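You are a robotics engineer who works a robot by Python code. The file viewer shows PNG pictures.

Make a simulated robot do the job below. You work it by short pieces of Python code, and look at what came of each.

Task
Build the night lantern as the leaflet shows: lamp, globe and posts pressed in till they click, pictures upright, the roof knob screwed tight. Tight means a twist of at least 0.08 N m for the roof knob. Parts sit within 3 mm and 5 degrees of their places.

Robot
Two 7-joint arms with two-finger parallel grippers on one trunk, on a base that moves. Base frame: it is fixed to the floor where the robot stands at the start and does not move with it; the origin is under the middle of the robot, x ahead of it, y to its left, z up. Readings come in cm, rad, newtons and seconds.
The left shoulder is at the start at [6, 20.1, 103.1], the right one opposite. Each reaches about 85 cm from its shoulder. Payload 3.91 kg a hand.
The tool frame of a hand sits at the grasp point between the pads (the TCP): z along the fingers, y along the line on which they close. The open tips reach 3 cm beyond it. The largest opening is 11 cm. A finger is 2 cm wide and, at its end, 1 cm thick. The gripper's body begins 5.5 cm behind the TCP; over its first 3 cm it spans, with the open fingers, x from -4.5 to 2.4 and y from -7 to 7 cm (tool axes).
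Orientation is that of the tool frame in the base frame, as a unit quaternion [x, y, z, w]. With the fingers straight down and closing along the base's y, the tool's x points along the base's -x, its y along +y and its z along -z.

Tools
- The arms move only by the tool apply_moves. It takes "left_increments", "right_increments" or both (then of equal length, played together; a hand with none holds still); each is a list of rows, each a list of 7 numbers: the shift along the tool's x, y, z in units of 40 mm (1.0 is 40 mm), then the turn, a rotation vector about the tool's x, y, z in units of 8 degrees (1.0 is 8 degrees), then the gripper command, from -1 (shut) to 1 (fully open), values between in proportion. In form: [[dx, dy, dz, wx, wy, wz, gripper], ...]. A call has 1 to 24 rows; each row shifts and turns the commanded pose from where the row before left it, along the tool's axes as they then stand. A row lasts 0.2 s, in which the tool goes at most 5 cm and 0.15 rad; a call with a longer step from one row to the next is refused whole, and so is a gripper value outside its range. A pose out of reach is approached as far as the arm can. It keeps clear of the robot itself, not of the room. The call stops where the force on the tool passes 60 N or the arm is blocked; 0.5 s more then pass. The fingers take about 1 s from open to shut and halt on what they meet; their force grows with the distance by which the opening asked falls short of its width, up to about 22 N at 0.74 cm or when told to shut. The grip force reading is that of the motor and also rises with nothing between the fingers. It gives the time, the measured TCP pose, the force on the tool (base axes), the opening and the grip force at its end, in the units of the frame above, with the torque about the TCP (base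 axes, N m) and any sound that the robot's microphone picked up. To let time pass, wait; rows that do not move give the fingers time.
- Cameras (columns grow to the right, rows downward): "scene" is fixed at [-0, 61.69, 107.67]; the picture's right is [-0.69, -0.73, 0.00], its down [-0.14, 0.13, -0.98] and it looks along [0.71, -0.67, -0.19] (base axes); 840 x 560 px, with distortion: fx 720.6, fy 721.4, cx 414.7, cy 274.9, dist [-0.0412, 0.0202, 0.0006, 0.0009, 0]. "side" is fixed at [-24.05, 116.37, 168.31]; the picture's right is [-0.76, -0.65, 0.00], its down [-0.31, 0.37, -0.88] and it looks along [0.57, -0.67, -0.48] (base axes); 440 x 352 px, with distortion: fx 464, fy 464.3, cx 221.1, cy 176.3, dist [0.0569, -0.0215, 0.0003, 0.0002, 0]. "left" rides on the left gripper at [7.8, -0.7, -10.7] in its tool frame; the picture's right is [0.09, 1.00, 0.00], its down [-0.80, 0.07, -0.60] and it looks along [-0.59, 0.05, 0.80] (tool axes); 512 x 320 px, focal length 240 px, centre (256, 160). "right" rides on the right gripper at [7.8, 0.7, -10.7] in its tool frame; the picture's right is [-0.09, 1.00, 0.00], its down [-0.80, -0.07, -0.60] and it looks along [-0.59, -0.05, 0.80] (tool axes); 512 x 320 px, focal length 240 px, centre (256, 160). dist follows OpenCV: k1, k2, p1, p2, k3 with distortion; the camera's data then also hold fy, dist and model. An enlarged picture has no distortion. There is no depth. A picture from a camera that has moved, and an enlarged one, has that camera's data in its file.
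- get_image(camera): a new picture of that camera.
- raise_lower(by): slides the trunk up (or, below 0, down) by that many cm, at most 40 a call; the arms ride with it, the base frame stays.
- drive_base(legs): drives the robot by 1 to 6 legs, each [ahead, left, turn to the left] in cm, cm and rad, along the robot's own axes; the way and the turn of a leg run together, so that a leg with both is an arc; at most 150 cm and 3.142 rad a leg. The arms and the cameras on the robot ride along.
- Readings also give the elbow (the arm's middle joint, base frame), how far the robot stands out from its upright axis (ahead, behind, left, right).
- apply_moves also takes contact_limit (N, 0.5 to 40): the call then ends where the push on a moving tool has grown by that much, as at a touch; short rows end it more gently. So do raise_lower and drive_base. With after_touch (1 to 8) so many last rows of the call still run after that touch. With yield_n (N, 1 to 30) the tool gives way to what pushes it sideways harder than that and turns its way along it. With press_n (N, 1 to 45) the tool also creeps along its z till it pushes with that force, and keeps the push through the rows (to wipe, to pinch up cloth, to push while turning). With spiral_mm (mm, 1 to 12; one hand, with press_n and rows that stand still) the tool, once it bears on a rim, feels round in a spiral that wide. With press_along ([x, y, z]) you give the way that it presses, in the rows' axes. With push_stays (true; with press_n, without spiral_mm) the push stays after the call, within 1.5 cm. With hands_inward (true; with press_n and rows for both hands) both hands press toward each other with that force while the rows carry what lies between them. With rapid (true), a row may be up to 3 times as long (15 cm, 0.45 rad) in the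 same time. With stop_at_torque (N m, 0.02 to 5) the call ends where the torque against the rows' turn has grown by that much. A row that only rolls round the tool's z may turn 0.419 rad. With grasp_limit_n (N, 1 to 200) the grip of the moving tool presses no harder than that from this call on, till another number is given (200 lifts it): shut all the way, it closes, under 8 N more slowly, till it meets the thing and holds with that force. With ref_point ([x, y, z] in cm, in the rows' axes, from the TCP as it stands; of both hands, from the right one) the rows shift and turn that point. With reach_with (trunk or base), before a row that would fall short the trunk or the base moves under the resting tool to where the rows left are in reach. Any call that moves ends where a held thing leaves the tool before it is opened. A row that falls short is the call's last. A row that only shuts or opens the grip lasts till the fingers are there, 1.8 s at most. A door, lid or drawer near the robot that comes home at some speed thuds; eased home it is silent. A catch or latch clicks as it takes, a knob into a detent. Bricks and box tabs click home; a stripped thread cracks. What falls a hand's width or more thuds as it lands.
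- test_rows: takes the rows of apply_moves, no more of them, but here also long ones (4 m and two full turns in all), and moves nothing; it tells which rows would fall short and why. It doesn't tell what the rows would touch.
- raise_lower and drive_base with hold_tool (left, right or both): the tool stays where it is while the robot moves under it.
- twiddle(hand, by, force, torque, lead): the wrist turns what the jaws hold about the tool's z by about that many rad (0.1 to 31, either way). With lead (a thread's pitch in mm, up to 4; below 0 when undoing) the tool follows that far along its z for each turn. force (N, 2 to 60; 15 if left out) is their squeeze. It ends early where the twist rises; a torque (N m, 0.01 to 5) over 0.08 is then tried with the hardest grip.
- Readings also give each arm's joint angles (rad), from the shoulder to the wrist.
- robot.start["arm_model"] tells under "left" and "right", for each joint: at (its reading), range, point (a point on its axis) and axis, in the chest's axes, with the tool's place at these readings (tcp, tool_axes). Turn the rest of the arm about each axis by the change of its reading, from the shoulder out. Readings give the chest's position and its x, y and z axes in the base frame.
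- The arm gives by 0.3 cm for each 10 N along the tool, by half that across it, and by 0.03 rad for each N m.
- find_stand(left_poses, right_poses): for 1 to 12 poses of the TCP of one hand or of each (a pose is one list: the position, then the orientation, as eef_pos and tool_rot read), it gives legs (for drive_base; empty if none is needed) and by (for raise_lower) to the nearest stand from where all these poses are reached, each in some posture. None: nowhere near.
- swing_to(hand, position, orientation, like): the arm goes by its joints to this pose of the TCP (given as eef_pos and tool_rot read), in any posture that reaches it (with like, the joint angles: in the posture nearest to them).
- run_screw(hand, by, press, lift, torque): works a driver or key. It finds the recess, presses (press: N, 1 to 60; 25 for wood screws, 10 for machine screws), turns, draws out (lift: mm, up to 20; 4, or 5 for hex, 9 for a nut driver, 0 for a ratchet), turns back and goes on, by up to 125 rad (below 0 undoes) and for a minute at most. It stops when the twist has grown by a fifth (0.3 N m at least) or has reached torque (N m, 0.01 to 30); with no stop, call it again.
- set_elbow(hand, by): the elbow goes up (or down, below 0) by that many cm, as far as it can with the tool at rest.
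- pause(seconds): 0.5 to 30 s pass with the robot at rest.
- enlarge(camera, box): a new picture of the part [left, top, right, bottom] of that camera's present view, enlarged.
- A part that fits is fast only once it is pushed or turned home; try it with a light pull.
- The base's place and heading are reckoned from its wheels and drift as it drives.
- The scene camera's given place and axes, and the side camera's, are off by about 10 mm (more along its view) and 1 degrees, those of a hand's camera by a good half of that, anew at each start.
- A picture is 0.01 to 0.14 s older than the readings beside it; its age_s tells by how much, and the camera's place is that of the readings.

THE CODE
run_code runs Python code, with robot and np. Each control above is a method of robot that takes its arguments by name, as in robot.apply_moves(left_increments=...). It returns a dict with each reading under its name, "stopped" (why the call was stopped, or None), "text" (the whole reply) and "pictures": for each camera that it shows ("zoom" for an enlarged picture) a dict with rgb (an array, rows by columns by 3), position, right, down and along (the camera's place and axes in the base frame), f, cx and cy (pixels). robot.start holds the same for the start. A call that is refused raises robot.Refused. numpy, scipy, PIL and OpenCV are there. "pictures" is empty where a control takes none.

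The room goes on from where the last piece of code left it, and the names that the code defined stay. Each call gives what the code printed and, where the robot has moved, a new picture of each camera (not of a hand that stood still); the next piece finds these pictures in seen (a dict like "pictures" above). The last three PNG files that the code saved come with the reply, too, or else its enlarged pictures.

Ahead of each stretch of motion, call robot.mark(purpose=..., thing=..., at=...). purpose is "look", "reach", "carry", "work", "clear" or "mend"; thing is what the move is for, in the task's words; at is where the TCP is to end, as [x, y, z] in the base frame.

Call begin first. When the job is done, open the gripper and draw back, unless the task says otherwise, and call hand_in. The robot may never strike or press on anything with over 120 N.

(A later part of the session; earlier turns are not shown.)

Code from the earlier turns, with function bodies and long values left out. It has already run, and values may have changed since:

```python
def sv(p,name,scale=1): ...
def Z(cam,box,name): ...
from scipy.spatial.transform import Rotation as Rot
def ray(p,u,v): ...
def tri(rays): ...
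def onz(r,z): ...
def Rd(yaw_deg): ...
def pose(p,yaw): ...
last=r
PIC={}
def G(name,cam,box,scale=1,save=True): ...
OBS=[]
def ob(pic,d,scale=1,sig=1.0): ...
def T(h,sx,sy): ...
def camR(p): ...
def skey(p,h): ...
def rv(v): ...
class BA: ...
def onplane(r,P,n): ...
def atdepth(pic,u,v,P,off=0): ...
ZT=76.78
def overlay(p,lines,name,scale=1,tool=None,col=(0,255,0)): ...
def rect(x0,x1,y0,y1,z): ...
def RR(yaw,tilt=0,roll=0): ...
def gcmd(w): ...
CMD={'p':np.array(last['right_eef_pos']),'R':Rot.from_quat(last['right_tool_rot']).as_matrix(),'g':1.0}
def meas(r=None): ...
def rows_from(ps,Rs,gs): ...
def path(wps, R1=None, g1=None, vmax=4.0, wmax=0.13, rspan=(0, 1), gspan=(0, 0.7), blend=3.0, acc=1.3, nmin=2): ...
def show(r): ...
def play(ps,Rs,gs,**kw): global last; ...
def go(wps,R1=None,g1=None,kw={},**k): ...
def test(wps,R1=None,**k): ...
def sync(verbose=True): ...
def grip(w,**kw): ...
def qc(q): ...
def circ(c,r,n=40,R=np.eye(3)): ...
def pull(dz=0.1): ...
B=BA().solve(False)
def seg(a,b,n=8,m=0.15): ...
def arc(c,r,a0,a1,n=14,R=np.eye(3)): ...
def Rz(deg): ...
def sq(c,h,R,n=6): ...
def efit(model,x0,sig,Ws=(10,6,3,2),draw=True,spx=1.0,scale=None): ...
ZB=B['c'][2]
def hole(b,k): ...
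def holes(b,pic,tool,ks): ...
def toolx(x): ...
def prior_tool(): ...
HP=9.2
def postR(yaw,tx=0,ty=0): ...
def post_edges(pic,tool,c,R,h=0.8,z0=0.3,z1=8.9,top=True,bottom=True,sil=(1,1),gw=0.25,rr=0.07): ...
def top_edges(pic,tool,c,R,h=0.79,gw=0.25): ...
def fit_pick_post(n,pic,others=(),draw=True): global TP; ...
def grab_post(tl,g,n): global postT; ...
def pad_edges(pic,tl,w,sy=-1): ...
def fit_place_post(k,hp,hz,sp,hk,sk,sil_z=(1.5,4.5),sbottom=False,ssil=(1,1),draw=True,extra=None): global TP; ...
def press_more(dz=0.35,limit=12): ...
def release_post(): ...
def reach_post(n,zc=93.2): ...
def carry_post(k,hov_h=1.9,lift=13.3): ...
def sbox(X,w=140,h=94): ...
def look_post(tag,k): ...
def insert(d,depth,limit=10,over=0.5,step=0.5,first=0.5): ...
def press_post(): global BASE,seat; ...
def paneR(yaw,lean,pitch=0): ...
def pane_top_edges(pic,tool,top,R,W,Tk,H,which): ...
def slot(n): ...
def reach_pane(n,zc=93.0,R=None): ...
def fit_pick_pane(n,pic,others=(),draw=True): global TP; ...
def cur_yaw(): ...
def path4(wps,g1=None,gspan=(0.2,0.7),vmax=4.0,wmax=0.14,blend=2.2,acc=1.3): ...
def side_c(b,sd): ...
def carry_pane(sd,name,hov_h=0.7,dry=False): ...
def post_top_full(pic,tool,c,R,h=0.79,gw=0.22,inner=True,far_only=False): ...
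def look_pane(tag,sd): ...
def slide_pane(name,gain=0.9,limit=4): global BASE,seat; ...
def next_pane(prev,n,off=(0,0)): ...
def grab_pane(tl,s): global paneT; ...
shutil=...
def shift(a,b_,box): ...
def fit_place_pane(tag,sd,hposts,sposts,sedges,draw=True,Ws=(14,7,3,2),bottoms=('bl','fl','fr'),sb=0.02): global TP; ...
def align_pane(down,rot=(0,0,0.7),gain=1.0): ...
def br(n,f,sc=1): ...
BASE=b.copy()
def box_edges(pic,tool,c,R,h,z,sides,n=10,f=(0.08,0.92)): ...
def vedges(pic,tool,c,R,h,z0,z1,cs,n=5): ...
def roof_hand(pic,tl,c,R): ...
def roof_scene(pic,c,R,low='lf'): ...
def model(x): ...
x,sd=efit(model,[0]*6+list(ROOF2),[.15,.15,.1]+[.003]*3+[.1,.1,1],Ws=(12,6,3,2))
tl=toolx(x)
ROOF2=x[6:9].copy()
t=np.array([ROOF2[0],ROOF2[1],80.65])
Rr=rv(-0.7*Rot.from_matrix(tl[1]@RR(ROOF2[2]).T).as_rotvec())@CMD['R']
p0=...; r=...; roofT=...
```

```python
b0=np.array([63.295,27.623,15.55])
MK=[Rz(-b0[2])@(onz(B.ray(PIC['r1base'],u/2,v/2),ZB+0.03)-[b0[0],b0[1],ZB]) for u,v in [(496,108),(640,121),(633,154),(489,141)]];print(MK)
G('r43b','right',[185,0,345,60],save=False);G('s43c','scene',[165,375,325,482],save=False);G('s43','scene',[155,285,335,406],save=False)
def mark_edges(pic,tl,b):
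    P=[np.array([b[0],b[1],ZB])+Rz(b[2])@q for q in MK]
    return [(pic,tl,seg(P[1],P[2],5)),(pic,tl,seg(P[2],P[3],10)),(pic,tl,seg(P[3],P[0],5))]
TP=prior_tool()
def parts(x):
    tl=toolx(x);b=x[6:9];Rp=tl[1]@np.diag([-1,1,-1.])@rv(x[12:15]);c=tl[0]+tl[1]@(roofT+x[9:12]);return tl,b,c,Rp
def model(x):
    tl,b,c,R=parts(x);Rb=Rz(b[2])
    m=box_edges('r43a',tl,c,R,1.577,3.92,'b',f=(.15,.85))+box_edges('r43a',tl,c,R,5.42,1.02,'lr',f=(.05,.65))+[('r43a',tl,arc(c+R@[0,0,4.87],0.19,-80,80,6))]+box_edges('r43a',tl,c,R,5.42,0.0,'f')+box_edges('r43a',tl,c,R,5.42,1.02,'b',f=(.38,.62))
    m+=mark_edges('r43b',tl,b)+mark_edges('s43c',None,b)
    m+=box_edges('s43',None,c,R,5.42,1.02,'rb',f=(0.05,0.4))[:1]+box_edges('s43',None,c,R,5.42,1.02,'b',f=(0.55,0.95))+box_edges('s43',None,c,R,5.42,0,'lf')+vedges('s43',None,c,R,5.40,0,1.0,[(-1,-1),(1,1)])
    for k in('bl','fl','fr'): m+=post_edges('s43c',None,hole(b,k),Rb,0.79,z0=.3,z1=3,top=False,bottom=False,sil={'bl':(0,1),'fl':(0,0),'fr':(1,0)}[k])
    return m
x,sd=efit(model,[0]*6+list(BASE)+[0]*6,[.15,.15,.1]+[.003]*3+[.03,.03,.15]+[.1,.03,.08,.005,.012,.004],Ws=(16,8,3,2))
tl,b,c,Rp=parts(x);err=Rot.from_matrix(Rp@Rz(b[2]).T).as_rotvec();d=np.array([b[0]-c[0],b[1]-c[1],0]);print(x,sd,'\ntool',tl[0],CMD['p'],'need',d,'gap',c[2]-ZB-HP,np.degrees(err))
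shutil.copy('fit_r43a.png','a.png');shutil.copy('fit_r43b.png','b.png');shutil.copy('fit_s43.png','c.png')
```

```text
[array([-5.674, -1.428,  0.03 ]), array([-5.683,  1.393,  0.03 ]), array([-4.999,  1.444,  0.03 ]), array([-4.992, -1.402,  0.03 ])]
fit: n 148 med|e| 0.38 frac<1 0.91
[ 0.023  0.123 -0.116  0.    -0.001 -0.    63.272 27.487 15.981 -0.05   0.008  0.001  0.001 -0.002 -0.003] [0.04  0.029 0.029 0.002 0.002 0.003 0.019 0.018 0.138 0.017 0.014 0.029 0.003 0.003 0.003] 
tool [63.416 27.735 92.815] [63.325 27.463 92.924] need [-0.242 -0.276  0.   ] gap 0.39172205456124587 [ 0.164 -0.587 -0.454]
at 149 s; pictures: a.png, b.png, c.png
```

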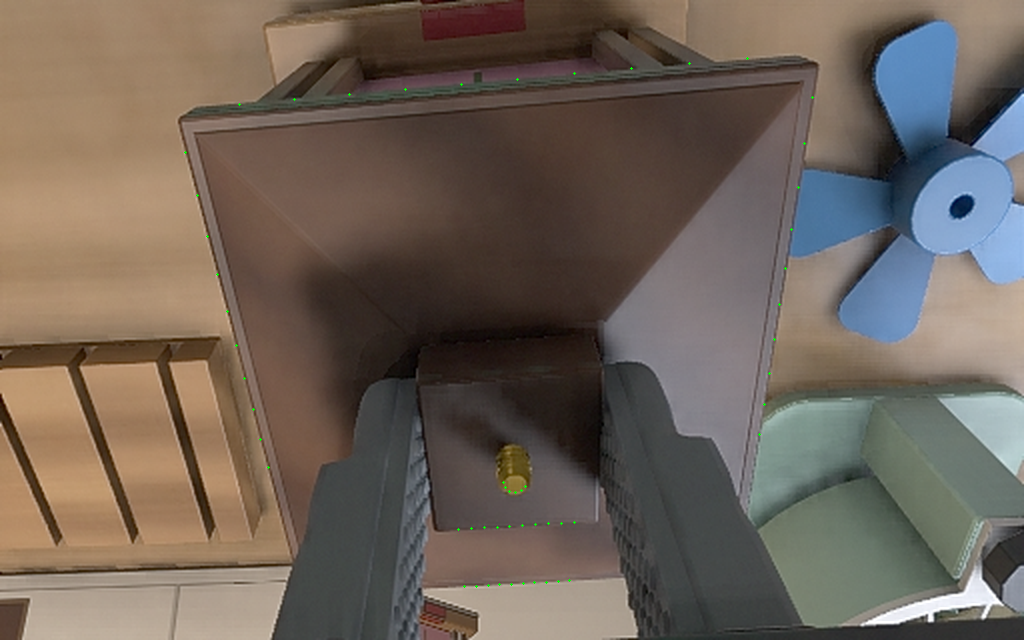

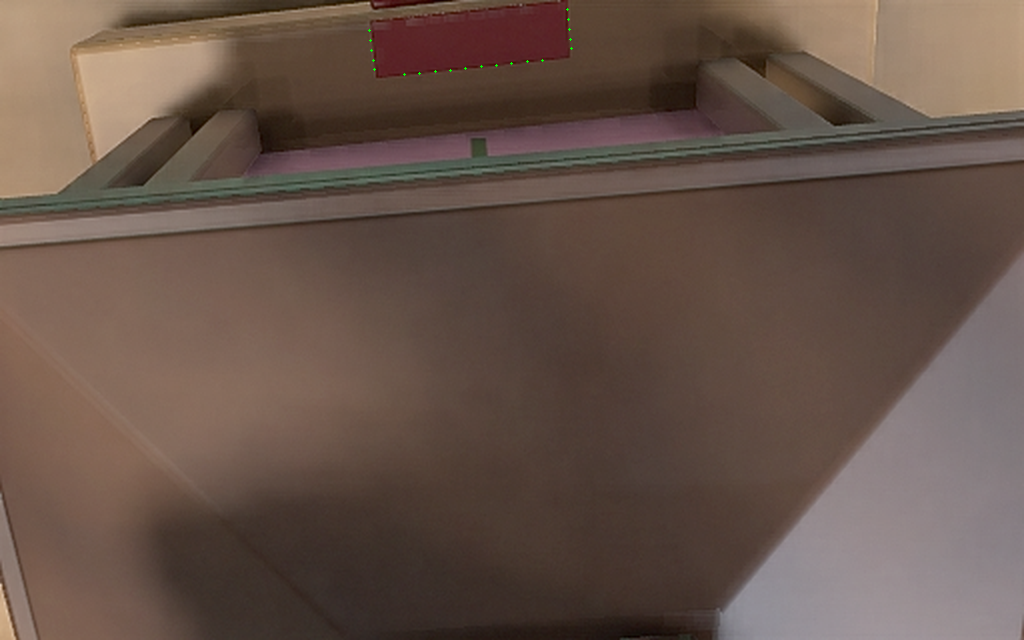

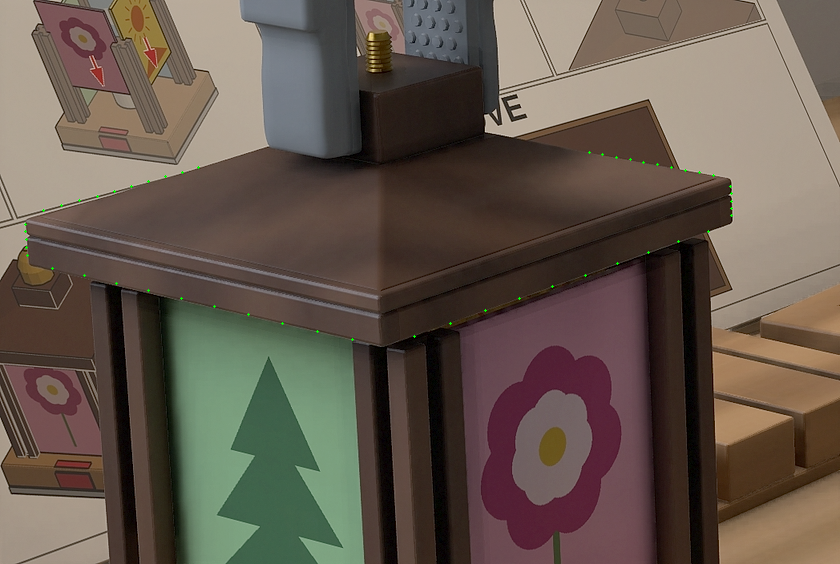

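```python
BASE=np.array([63.30,27.475,16.02]);d=np.array([BASE[0]-c[0],BASE[1]-c[1],0])*0.95
CMD['p']=tl[0].copy();Q=rv(-err*0.8);pt=c+Q@(CMD['p']-c)+d;Rn=Q@CMD['R'];gap=c[2]-ZB-HP
seat=pt-[0,0,gap+0.68]
zs=[0.05,0.15,gap-0.05,gap+0.15,gap+0.4,gap+0.6,gap+0.75,gap+0.9,gap+0.9]
r=play([pt-[0,0,z] for z in zs],[Rn]*len(zs),[-1.0]*len(zs),contact_limit=4)
if r['stopped']: CMD['p']=np.array([*seat[:2],meas()[0][2]])
print(seat,meas()[0][2]-seat[2])
G('s44','scene',[155,285,335,406])
```

```text
t 151.0 pos [63.3  27.32 91.81] d_cmd [ 0.041 -0.153  0.286] drot [-0.12  0.32 -0.26] F [-0.3, 0.5, -0.5] M [0.0, -0.03, 0.03] w 3.14 gf 21.6 stopped stopped in row 9 (right hand): the force on the tool changed by as much as was asked; the commanded pose now lies on the row's line, as far along as the tool got
    right_joint angles: [-0.326, 0.883, 0.094, 1.33, -0.442, 1.115, 0.789]
    right joints allow a turn about the tool's z of: [3.142, -4.189]
    stopped in row 9 (right hand): the force on the tool changed by as much as was asked; the commanded pose now lies on the row's line, as far along as the tool got
[63.259 27.473 91.744] 0.06562244905940418
at 151 s; pictures: scene, right, side, s44.png
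```

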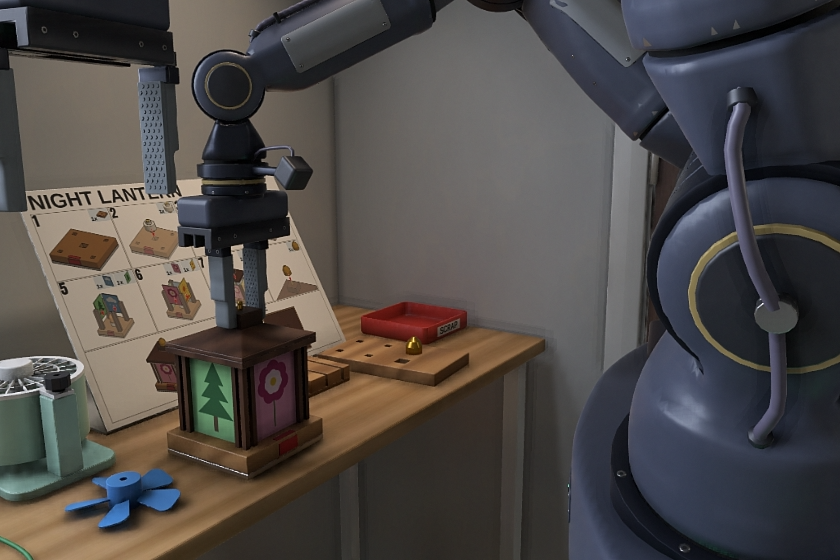

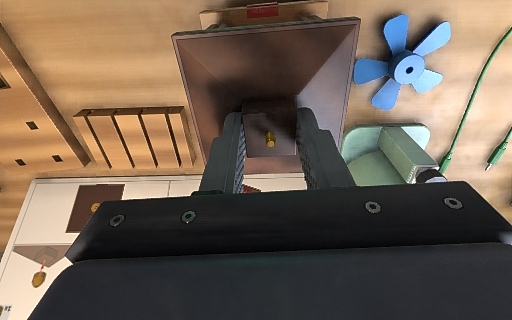

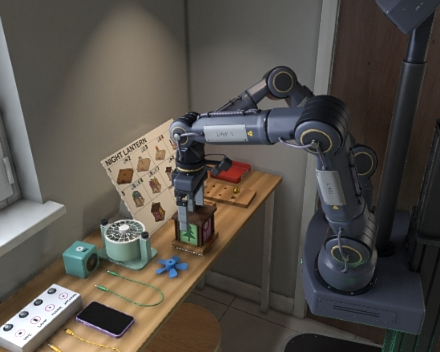

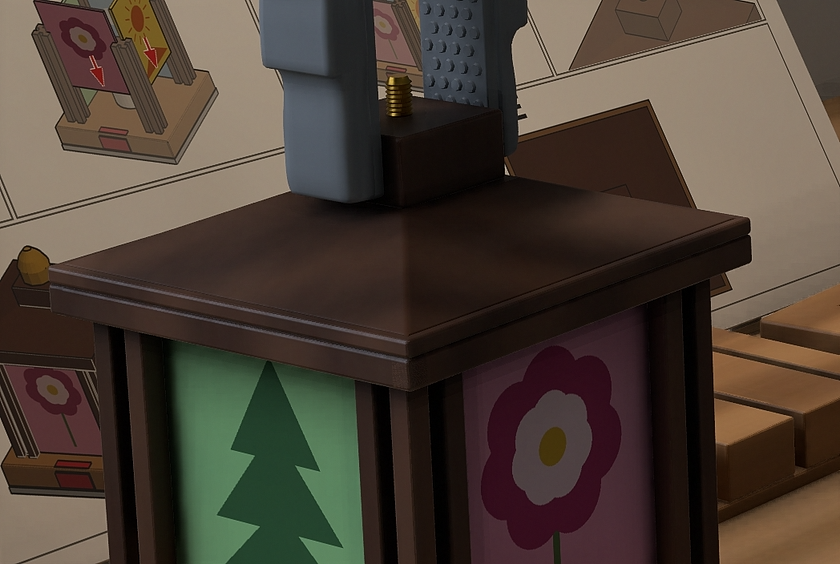

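```python
p=G('s45k','scene',[398,332,430,358],save=False);br('s45k','a.png')
p=G('s45s','scene',[228,296,252,314],save=False);br('s45s','b.png')
a=PIC['r2a']['rgb'];a=PIC['r7a']['rgb'][225:320,240:345];sv((255*(a/255.)**0.6).astype(np.uint8),'c.png',7)
print(p['f'])
```

```text
11173.6
at 151 s; pictures: a.png, b.png, c.png
```

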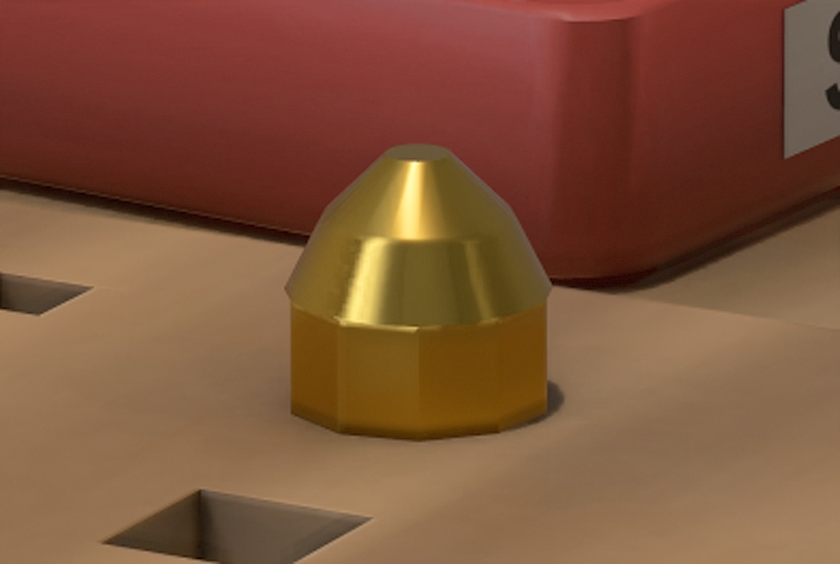

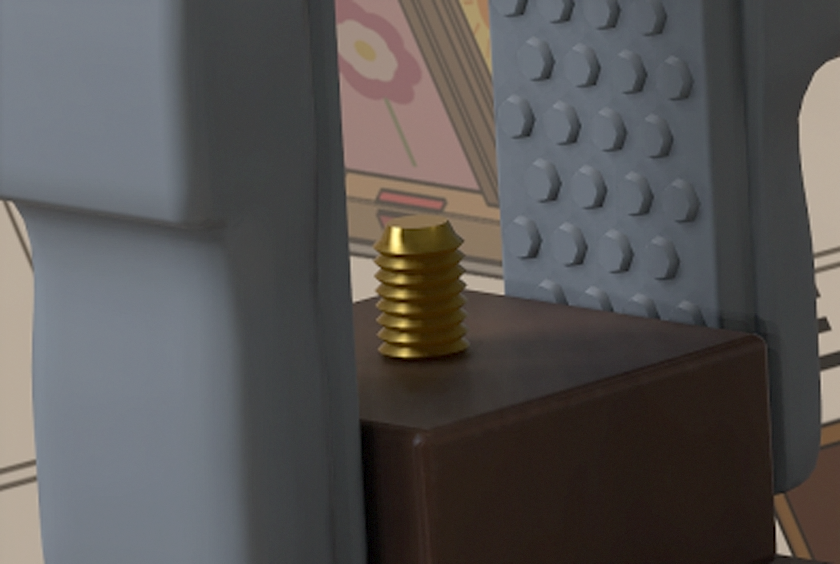

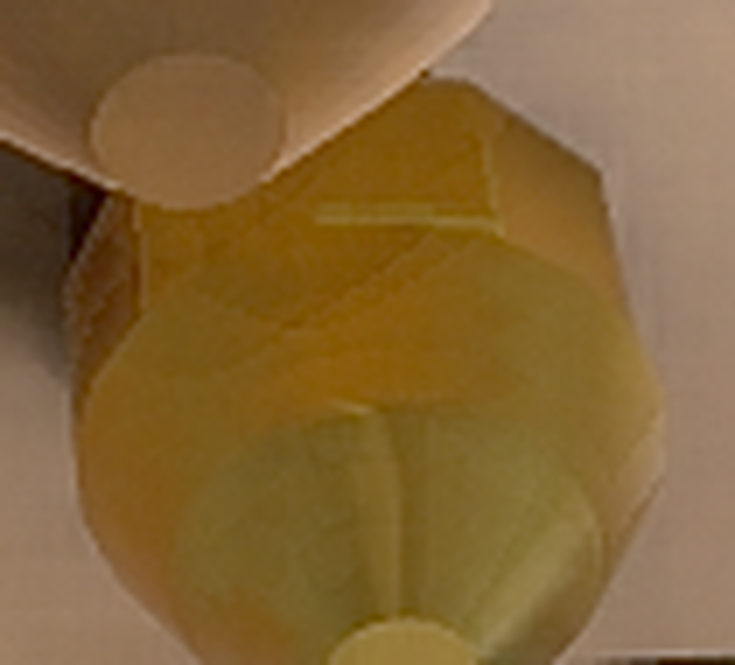

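```python
robot.mark(purpose='clear',thing='roof',at=(CMD['p']+[0,0,4.5]).tolist())
grip(4.2)
K=B['knob'];p0=CMD['p'].copy();YK=101.4
robot.mark(purpose='reach',thing='roof knob',at=[K[0],K[1],79.95])
play(*path4([[p0[0],p0[1],97.0,cur_yaw()],[66.5,14,96.0,50],[K[0],K[1],87.0,YK],[K[0],K[1],83.0,YK]],g1=gcmd(3.8)))
G('r46a','right',[200,50,340,170],2);G('s46','scene',[350,290,490,384]);G('s46r','scene',[155,285,335,406])
```

```text
t 151.6 pos [63.3  27.33 91.84] d_cmd [ 0.041 -0.143  0.03 ] drot [-0.12  0.32 -0.26] F [-0.3, -0.8, -0.3] M [0.02, -0.04, -0.02] w 4.25 gf 0.1 stopped None
    right_mean force: [-0.19, -0.06, -0.19]
    right_joint angles: [-0.326, 0.885, 0.094, 1.328, -0.442, 1.117, 0.789]
    right joints allow a turn about the tool's z of: [3.142, -4.189]
t 155.8 pos [71.85 -4.67 82.97] d_cmd [-0.137 -0.189 -0.03 ] drot [-0.27  0.43 -0.12] F [-0.1, 0.8, -0.1] M [-0.02, 0.02, 0.0] w 3.85 gf 0.1 stopped None
    right_joint angles: [0.524, 0.677, 0.258, 1.648, -0.688, 0.846, -1.175]
    right joints allow a turn about the tool's z of: [5.411, -2.094]
at 156 s; pictures: scene, right, side, r46a.png, s46.png, s46r.png
```

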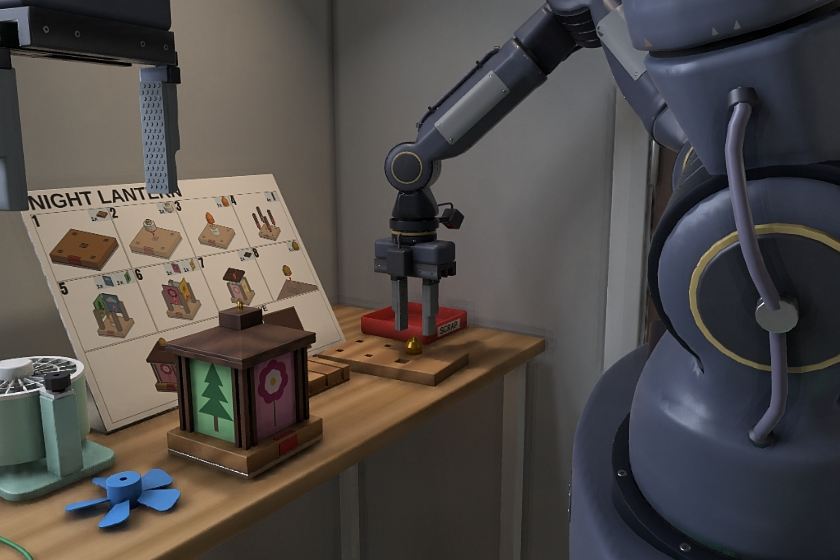

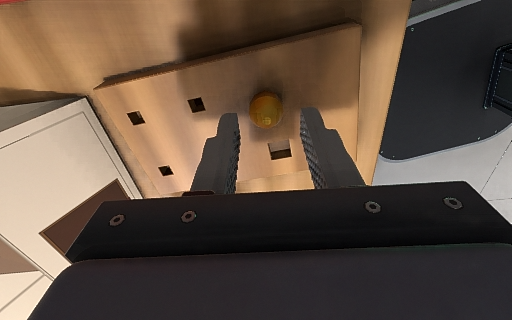

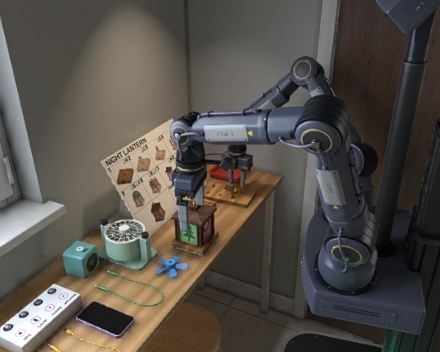

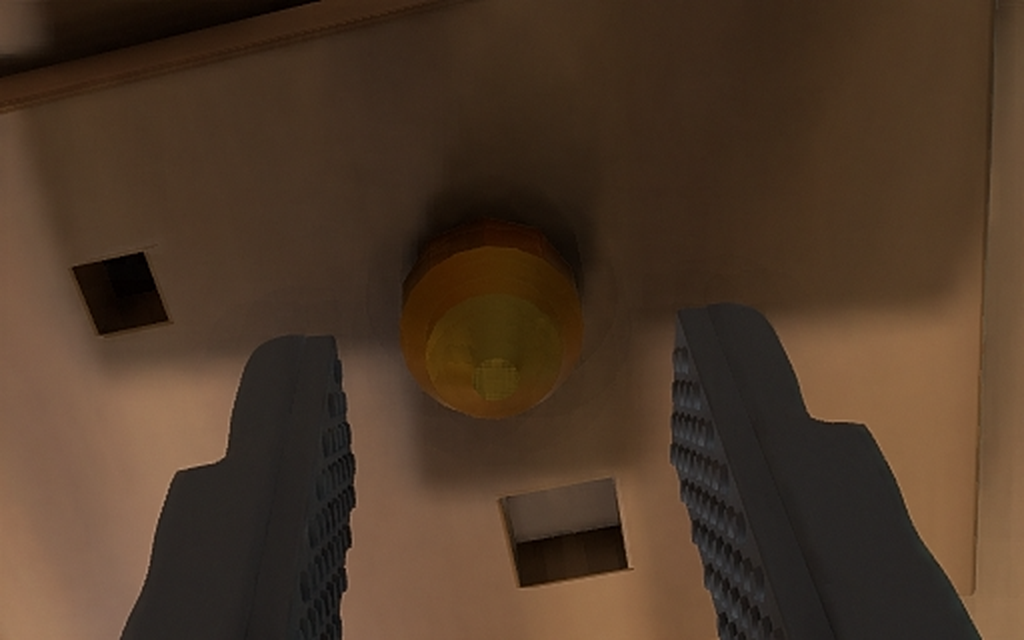

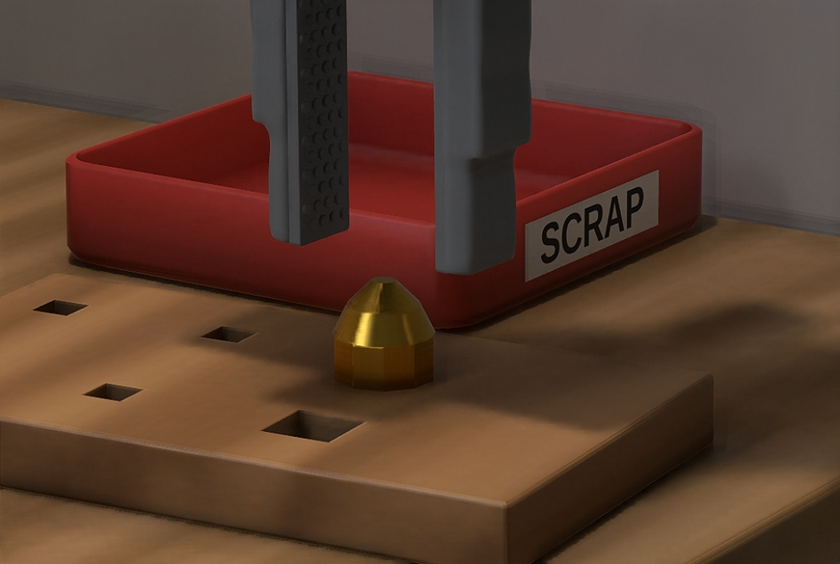

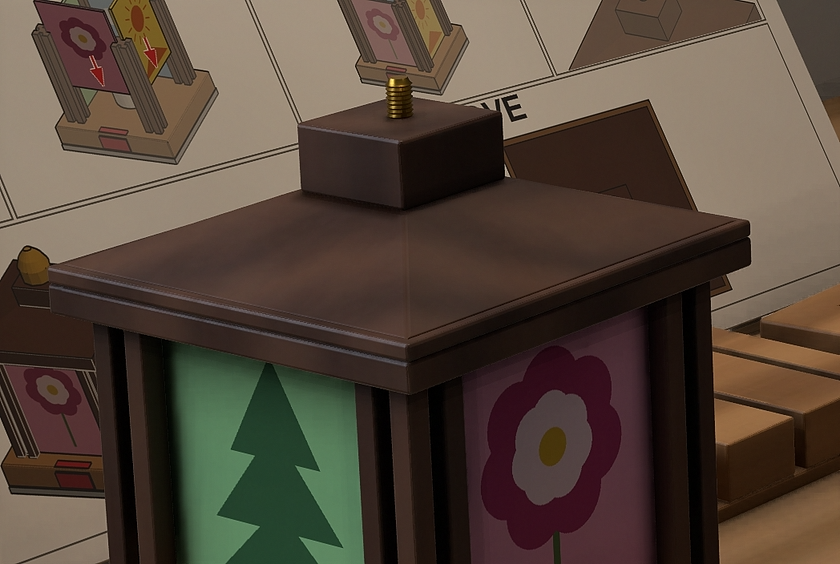

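```python
ob('r46a',dict(knob=(495,380)),2,0.8);ob('s46',dict(knob=(384,280.5)),1,1.2)
ob('s46',{T('right',-1,-1):(301,245),T('right',1,-1):(349,230),T('right',-1,1):(436,271)},1,1.5)
OBS[:]=[o for o in OBS]
B0=B;B=BA().solve(False)
tp,tR,_=B.tool(('right',round(last['time'],2)),B.x);print(tp,CMD['p'],B['knob'],B['knob']-tp,np.degrees(Rot.from_matrix(tR@RR(101.2).T).as_rotvec()),B['scene']-B0['scene'],B['right']-B0['right'])
Kn=B['knob'];B=B0
def model(x):
    c=x[:3];R=rv([x[4],x[5],0])@Rz(x[3]);p='s46r'
    m=box_edges(p,None,c,R,5.42,1.02,'r',f=(0.05,0.3))+box_edges(p,None,c,R,5.42,1.02,'b',f=(0.55,0.95))+box_edges(p,None,c,R,5.42,0,'lf')+vedges(p,None,c,R,5.40,0,1.0,[(-1,-1),(1,1)])
    return m+box_edges(p,None,c,R,1.577,3.92,'br')+vedges(p,None,c,R,1.557,2.42,3.92,[(-1,-1),(1,1)])
x,sd=efit(model,[BASE[0],BASE[1],86.13,BASE[2],0,0],[.08,.08,.2,1,.01,.01],draw=False);print(x,sd,'rim bottom below post tops',ZB+HP-x[2]);RF=x
```

```text
[71.858 -4.666 82.912] [71.987 -4.481 83.   ] [71.96  -4.499 79.168] [ 0.102  0.168 -3.744] [-0.269  0.392  0.079] [ 0.001  0.017  0.025  0.    -0.     0.   ] [ 0.004 -0.004  0.006 -0.    -0.     0.   ]
fit: n 80 med|e| 0.23 frac<1 0.99
[63.27  27.441 86.114 15.968 -0.001 -0.   ] [0.055 0.03  0.017 0.355 0.002 0.002] rim bottom below post tops 0.679269324419181
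at 156 s; pictures: none, as the robot has not moved
```

```python
CMD['p']=tp.copy();t=np.array([Kn[0],Kn[1],79.98]);Rr=rv(-0.7*Rot.from_matrix(tR@RR(101.2).T).as_rotvec())@CMD['R']
r=play([t+[0,0,2.2],t+[0,0,1.2],t+[0,0,0.4],t],[Rr]*4,[CMD['g']]*4,contact_limit=5)
if not r['stopped']:
    r=grip(None)
    if 2.0<r['right_gripper_width']<2.6:
        knobT=np.array([0,0,79.98-ZT]);STUD=RF[:3]+[0,0,4.87];hz=STUD[2]+0.5+knobT[2];p0=CMD['p'].copy();y0=cur_yaw()
        pl=path4([[p0[0],p0[1],p0[2]+4,y0],[70.5,4,hz+0.5,y0+30],[STUD[0],STUD[1],hz+2.2,y0+85],[STUD[0],STUD[1],hz,y0+85]])
        tx=robot.test_rows(right_increments=rows_from(*pl)[:24])['text'];print(len(pl[0]),tx)
        if 'every row' in tx:
            robot.mark(purpose='carry',thing='roof knob',at=[STUD[0],STUD[1],hz-0.6])
            play(*pl)
            G('r47a','right',[190,40,350,170],2);G('s47','scene',[180,260,320,354])
```

```text
t 158.0 pos [72.   -4.42 79.9 ] d_cmd [ 0.04   0.079 -0.08 ] drot [-0.11  0.41  0.1 ] F [-0.7, -0.1, 0.1] M [-0.04, -0.01, 0.02] w 3.85 gf 0.1 stopped None
    right_joint angles: [0.52, 0.738, 0.232, 1.648, -0.719, 0.777, -1.148]
    right joints allow a turn about the tool's z of: [5.411, -2.094]
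t 159.0 pos [72.03 -4.42 79.94] d_cmd [ 0.07   0.079 -0.04 ] drot [-0.2   0.48  0.1 ] F [0.2, 0.2, 0.1] M [-0.05, -0.01, -0.04] w 2.43 gf 22.8 stopped None
    right_mean force: [-0.14, -0.19, 0.03]
    right_joint angles: [0.52, 0.738, 0.232, 1.644, -0.717, 0.78, -1.15]
    right joints allow a turn about the tool's z of: [5.411, -2.094]
19 every row is in reach
t 163.8 pos [63.45 27.27 94.7 ] d_cmd [ 0.18  -0.171  0.016] drot [ 0.1   0.22 -0.27] F [1.1, 0.5, 0.6] M [-0.01, 0.03, 0.02] w 2.43 gf 21.8 stopped None
    right_joint angles: [-0.047, 0.927, 0.62, 1.3, -0.812, 1.325, -1.969]
    right joints allow a turn about the tool's z of: [5.934, -1.047]
at 164 s; pictures: scene, right, side, r47a.png, s47.png
```

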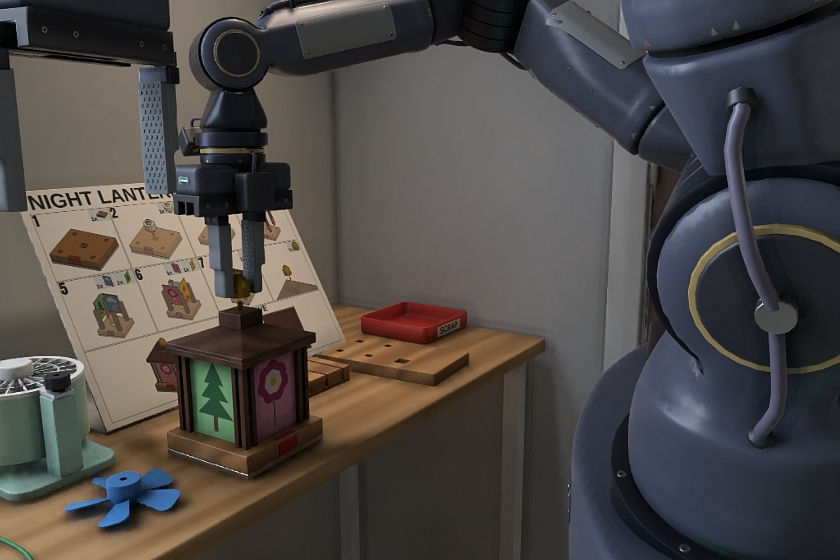

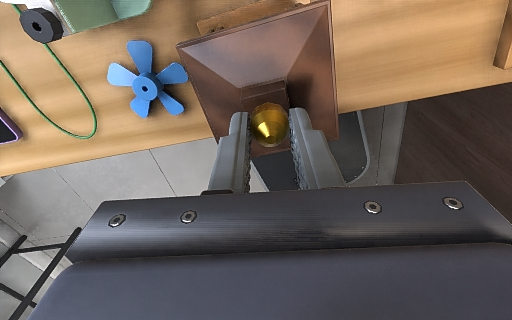

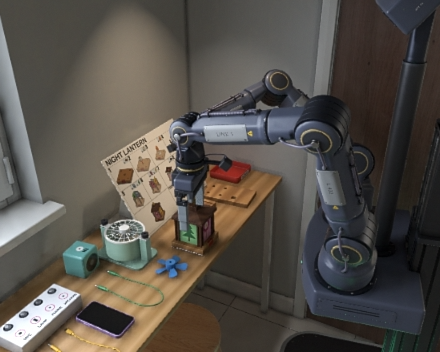

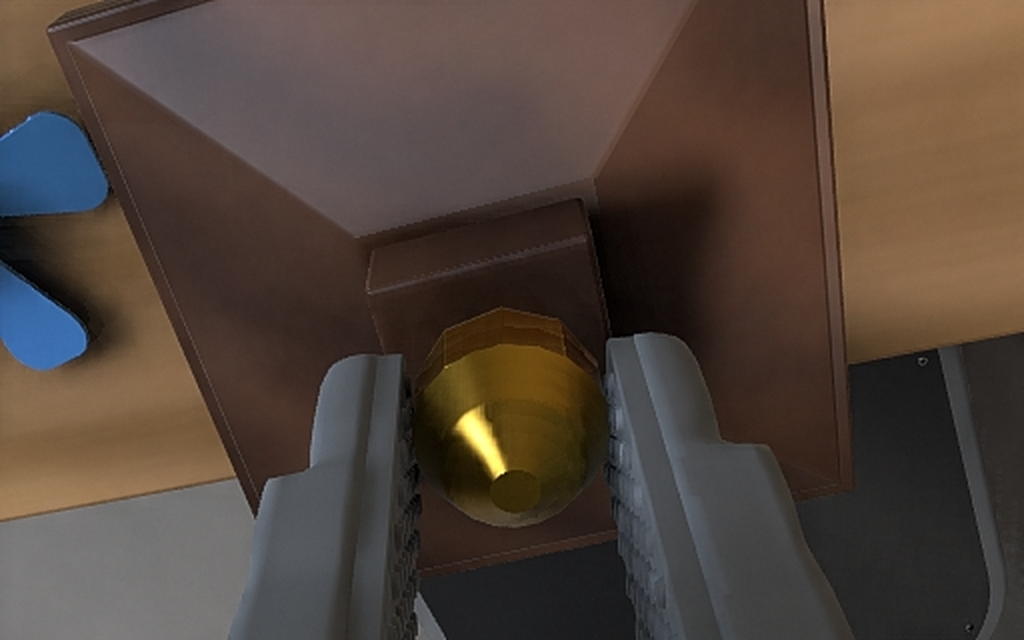

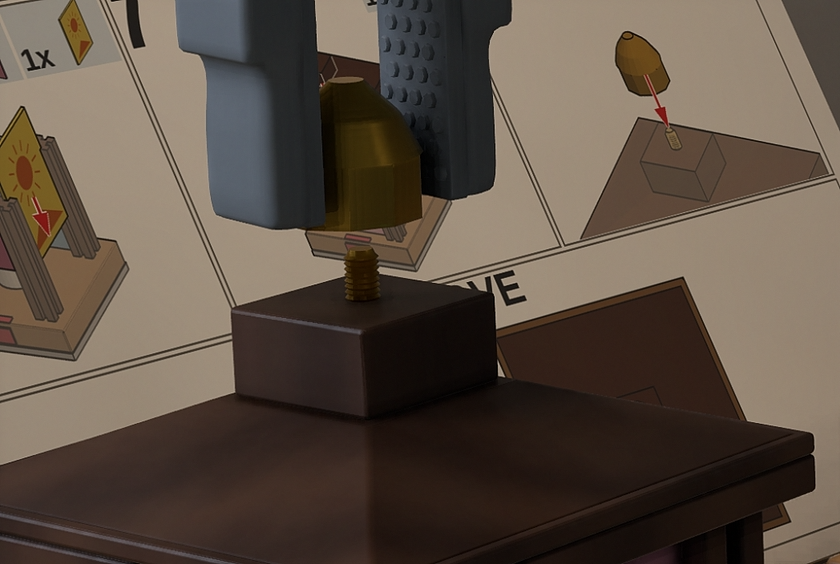

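```python
G('r47w','right',[165,0,365,160],save=False)
def knob_poly(pic,tool,c,R,ks,z=0,n=4,r=1.225):
    V=lambda k:np.array(c)+R@[r*np.cos(np.radians(36*k)),r*np.sin(np.radians(36*k)),z]
    return [(pic,tool,seg(V(k),V(k+1),n,0.2)) for k in ks]
def roof_top_scene(p,c,R):
    return box_edges(p,None,c,R,1.577,3.92,'b',f=(.55,.95),n=6)+box_edges(p,None,c,R,1.577,3.92,'r',f=(.05,.35),n=6)+vedges(p,None,c,R,1.557,2.42,3.92,[(-1,-1),(1,1)])+box_edges(p,None,c,R,1.577,2.42,'fl')+box_edges(p,None,c,R,5.42,1.02,'r',f=(0.05,0.3))+vedges(p,None,c,R,5.40,0,1.0,[(-1,-1)])
TP=prior_tool()
def parts(x):
    tl=toolx(x);Rk=tl[1]@np.diag([-1,1,-1.])@rv(x[13:16]);k=tl[0]+tl[1]@(knobT+x[10:13]);return tl,np.array(x[6:9]),Rz(x[9]),k,Rk
def model(x):
    tl,c,R,k,Rk=parts(x)
    m=roof_top_scene('s47',c,R)+box_edges('r47w',tl,c,R,5.42,1.02,'lr',f=(.35,.95))+box_edges('r47w',tl,c,R,5.42,1.02,'f',f=(.38,.6),n=6)+box_edges('r47w',tl,c,R,5.42,0,'b',f=(.3,.95))+box_edges('r47a',tl,c,R,1.577,3.92,'b')
    m+=knob_poly('r47a',tl,k,Rk,[3,4,5,6])+[('r47a',tl,arc(k+Rk@[0,0,2.38],0.27,0,340,12)),('s47',None,arc(k+Rk@[0,0,2.38],0.27,-110,50,6))]+knob_poly('s47',None,k,Rk,[-1,0,1])
    lat=np.array([-.475,-.88,0]);m+=[('s47',None,seg(c+s*0.27*lat+[0,0,4.0],c+s*0.27*lat+[0,0,4.7],5)) for s in(-1,1)]
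    return m
x,sd=efit(model,[0]*6+list(RF[:4])+[0]*6,[.15,.15,.1]+[.003]*3+[.05,.05,.02,.4]+[.1,.03,.08,.005,.012,.02],Ws=(12,6,3,2))
tl,c,Rf,k,Rk=parts(x);STUD=c+[0,0,4.87];print(x,sd,'\ntool',tl[0],CMD['p'],'need',(STUD-k)[:2],'gap',k[2]-STUD[2],'knob axis',Rk[:,2],'tool z',tl[1][:,2])
```

```text
fit: n 159 med|e| 0.4 frac<1 0.79
[ 0.113  0.049  0.024  0.001 -0.001 -0.    63.269 27.439 86.12  16.163  0.167  0.009  0.059  0.     0.005  0.002] [0.041 0.031 0.038 0.003 0.003 0.003 0.034 0.02  0.011 0.229 0.023 0.014 0.036 0.005 0.009 0.019] 
tool [63.473 27.404 94.716] [63.27  27.441 94.684] need [-0.354 -0.003] gap 0.46622676602959245 knob axis [ 0.    -0.009  1.   ] tool z [-0.005  0.009 -1.   ]
at 164 s; pictures: fit_s47.png, fit_r47w.png, fit_r47a.png
```

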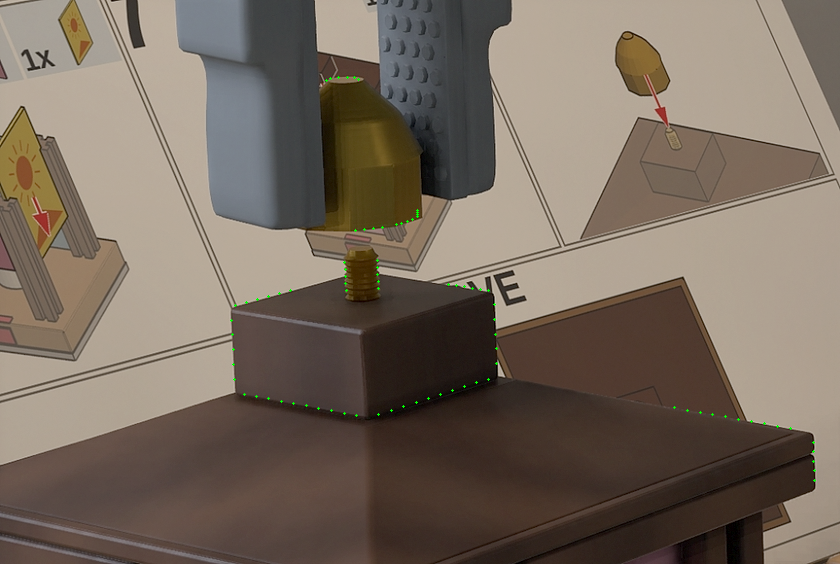

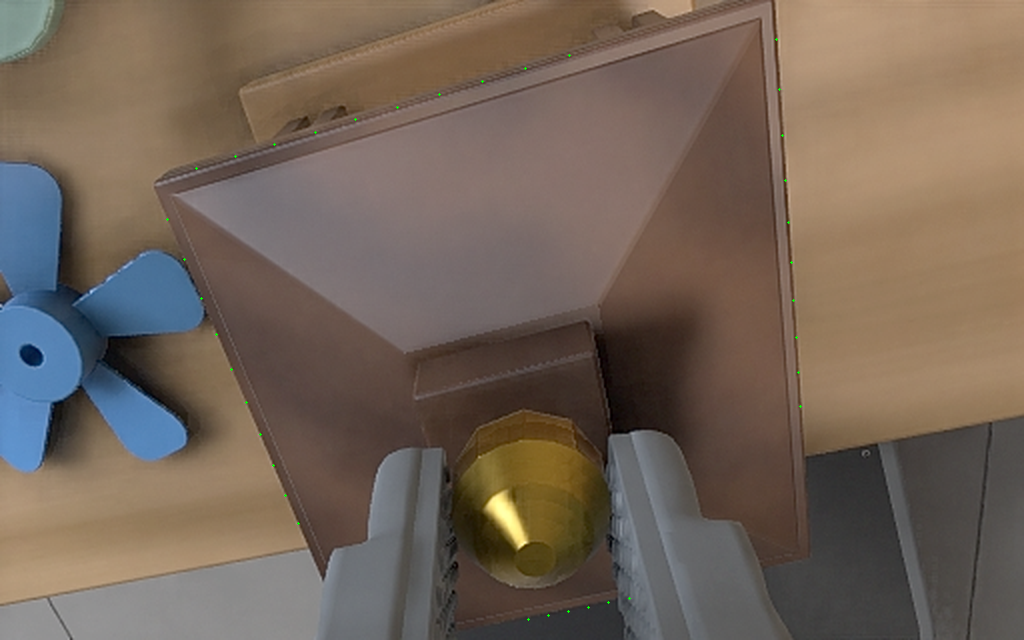

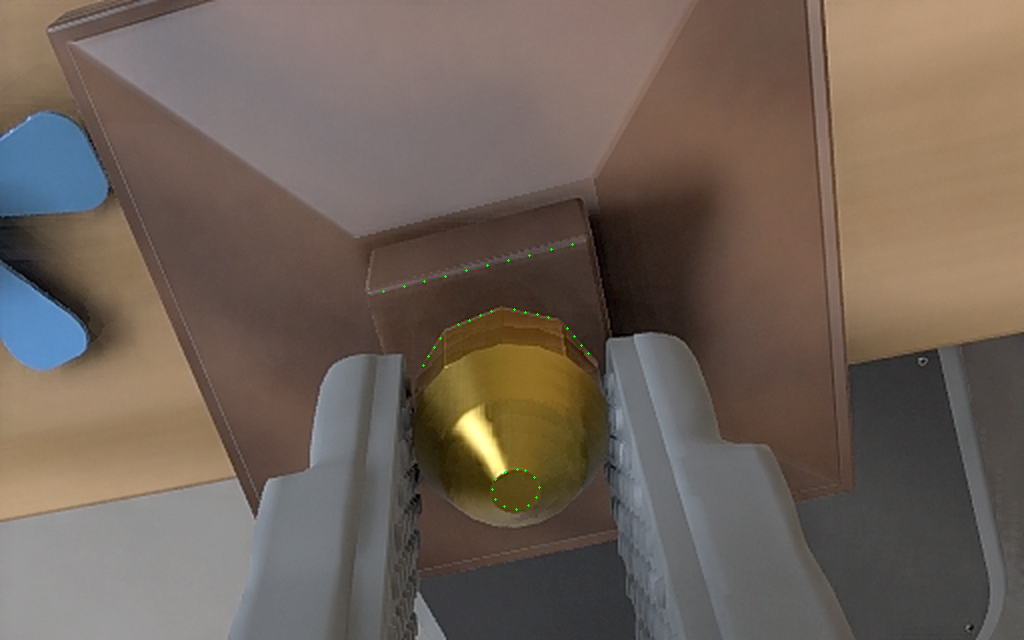

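```python
knob_poly.__defaults__=(0,4,1.255)
def fitk(): 
    global tl,c,Rf,k,Rk,STUD,x
    x,sd=efit(model,[0]*6+list(RF[:4])+[0]*6,[.15,.15,.1]+[.003]*3+[.05,.05,.02,.4]+[.1,.03,.08,.005,.012,.02],Ws=(12,6,3,2),draw=False)
    tl,c,Rf,k,Rk=parts(x);STUD=c+[0,0,4.87];print(x,'\ntool',tl[0],CMD['p'],'need',(STUD-k)[:2],'gap',k[2]-STUD[2],'knob axis',Rk[:,2],'tool z',tl[1][:,2])
fitk()
CMD['p']=tl[0].copy();gap=k[2]-STUD[2];d=np.array([*(STUD-k)[:2],0])*0.92
zt=tl[1][:,2];ax=np.cross(zt,[0,0,-1.]);Q=rv(0.8*ax);pt=k+Q@(CMD['p']-k)+d;Rn=Q@CMD['R']
r=play([pt-[0,0,0.1],pt-[0,0,gap-0.15]],[Rn]*2,[-1.0]*2)
knobT=knobT+x[10:13]
G('r47a','right',[190,40,350,170],2,save=False);G('s47','scene',[180,260,320,354],save=False);G('r47w','right',[165,0,365,160],save=False)
TP=prior_tool();fitk();br('s47','a.png')
```

```text
fit: n 159 med|e| 0.39 frac<1 0.85
[ 0.117  0.037  0.034  0.002 -0.001 -0.    63.267 27.438 86.12  16.144  0.141  0.011  0.061  0.     0.001  0.001] 
tool [63.477 27.392 94.726] [63.27  27.441 94.684] need [-0.335  0.01 ] gap 0.47359499039068 knob axis [ 0.004 -0.01   1.   ] tool z [-0.005  0.01  -1.   ]
t 164.6 pos [63.17 27.45 94.34] d_cmd [ 0.014  0.023 -0.062] drot [-0.36  0.41 -0.27] F [-0.3, -0.5, -0.1] M [0.01, 0.01, 0.0] w 2.43 gf 22.4 stopped None
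    right_joint angles: [-0.058, 0.934, 0.613, 1.304, -0.815, 1.33, -1.958]
    right joints allow a turn about the tool's z of: [5.934, -1.222]
fit: n 159 med|e| 0.37 frac<1 0.88
[ 0.012  0.07   0.012  0.002 -0.001 -0.    63.276 27.434 86.119 16.084  0.004 -0.001  0.012  0.     0.002  0.   ] 
tool [63.175 27.509 94.383] [63.156 27.427 94.402] need [-0.028 -0.059] gap 0.12039068268704511 knob axis [0.003 0.007 1.   ] tool z [-0.005 -0.007 -1.   ]
at 165 s; pictures: scene, right, side, a.png
```

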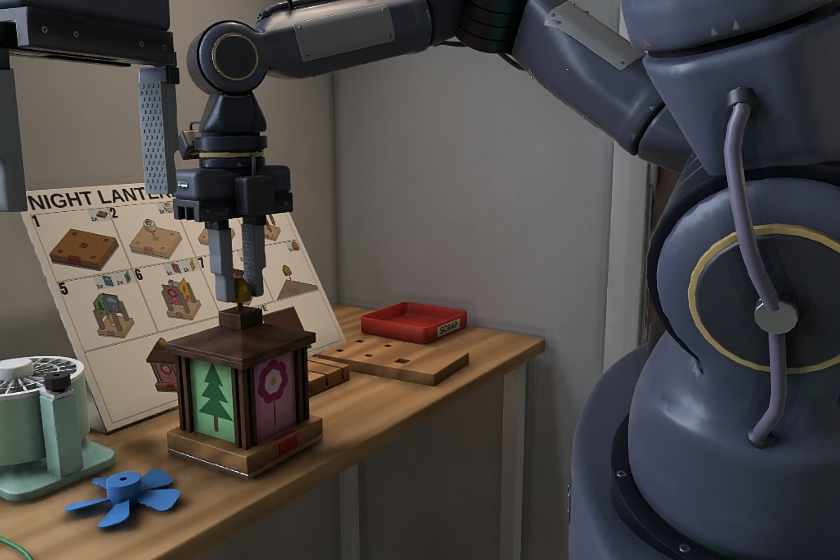

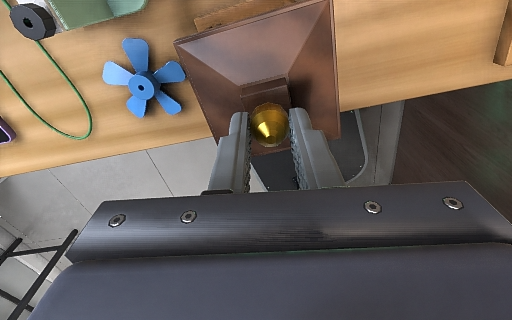

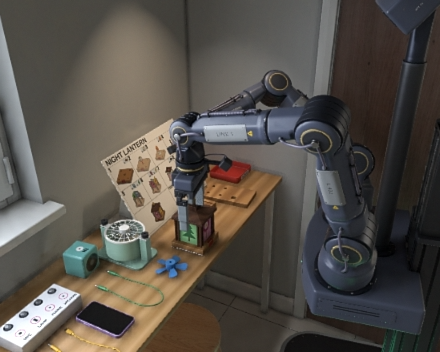

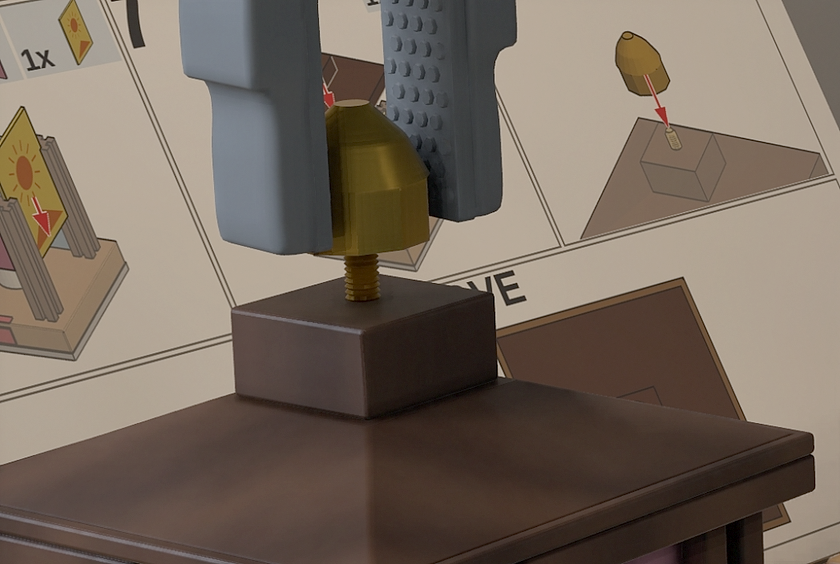

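```python
CMD['p']=tl[0].copy();gap=k[2]-STUD[2];d=np.array([*(STUD-k)[:2],0])*0.8;p0=CMD['p']+d;z_tip=p0[2]-gap
robot.mark(purpose='work',thing='roof knob',at=[p0[0],p0[1],z_tip-0.95])
zs=np.arange(0.02,1.05,0.11)
r=play([p0-[0,0,z] for z in zs],[CMD['R']]*len(zs),[-1.0]*len(zs),contact_limit=3)
if r['stopped']: CMD['p']=np.array([p0[0],p0[1],meas()[0][2]])
print('on stud by',z_tip-meas()[0][2])
G('s48','scene',[180,260,320,354],save=False);br('s48','a.png')
```

```text
t 166.3 pos [63.04 27.5  94.14] d_cmd [-0.113  0.038  0.767] drot [-0.36  0.41 -0.27] F [-0.5, 0.5, -0.8] M [-0.01, -0.01, 0.02] w 2.43 gf 22.3 stopped stopped in row 6 (right hand): the force on the tool changed by as much as was asked; the commanded pose now lies on the row's line, as far along as the tool got
    right_joint angles: [-0.058, 0.935, 0.611, 1.309, -0.817, 1.323, -1.955]
    right joints allow a turn about the tool's z of: [5.934, -1.222]
    stopped in row 6 (right hand): the force on the tool changed by as much as was asked; the commanded pose now lies on the row's line, as far along as the tool got
on stud by 0.12305816914889078
at 166 s; pictures: scene, side, a.png
```

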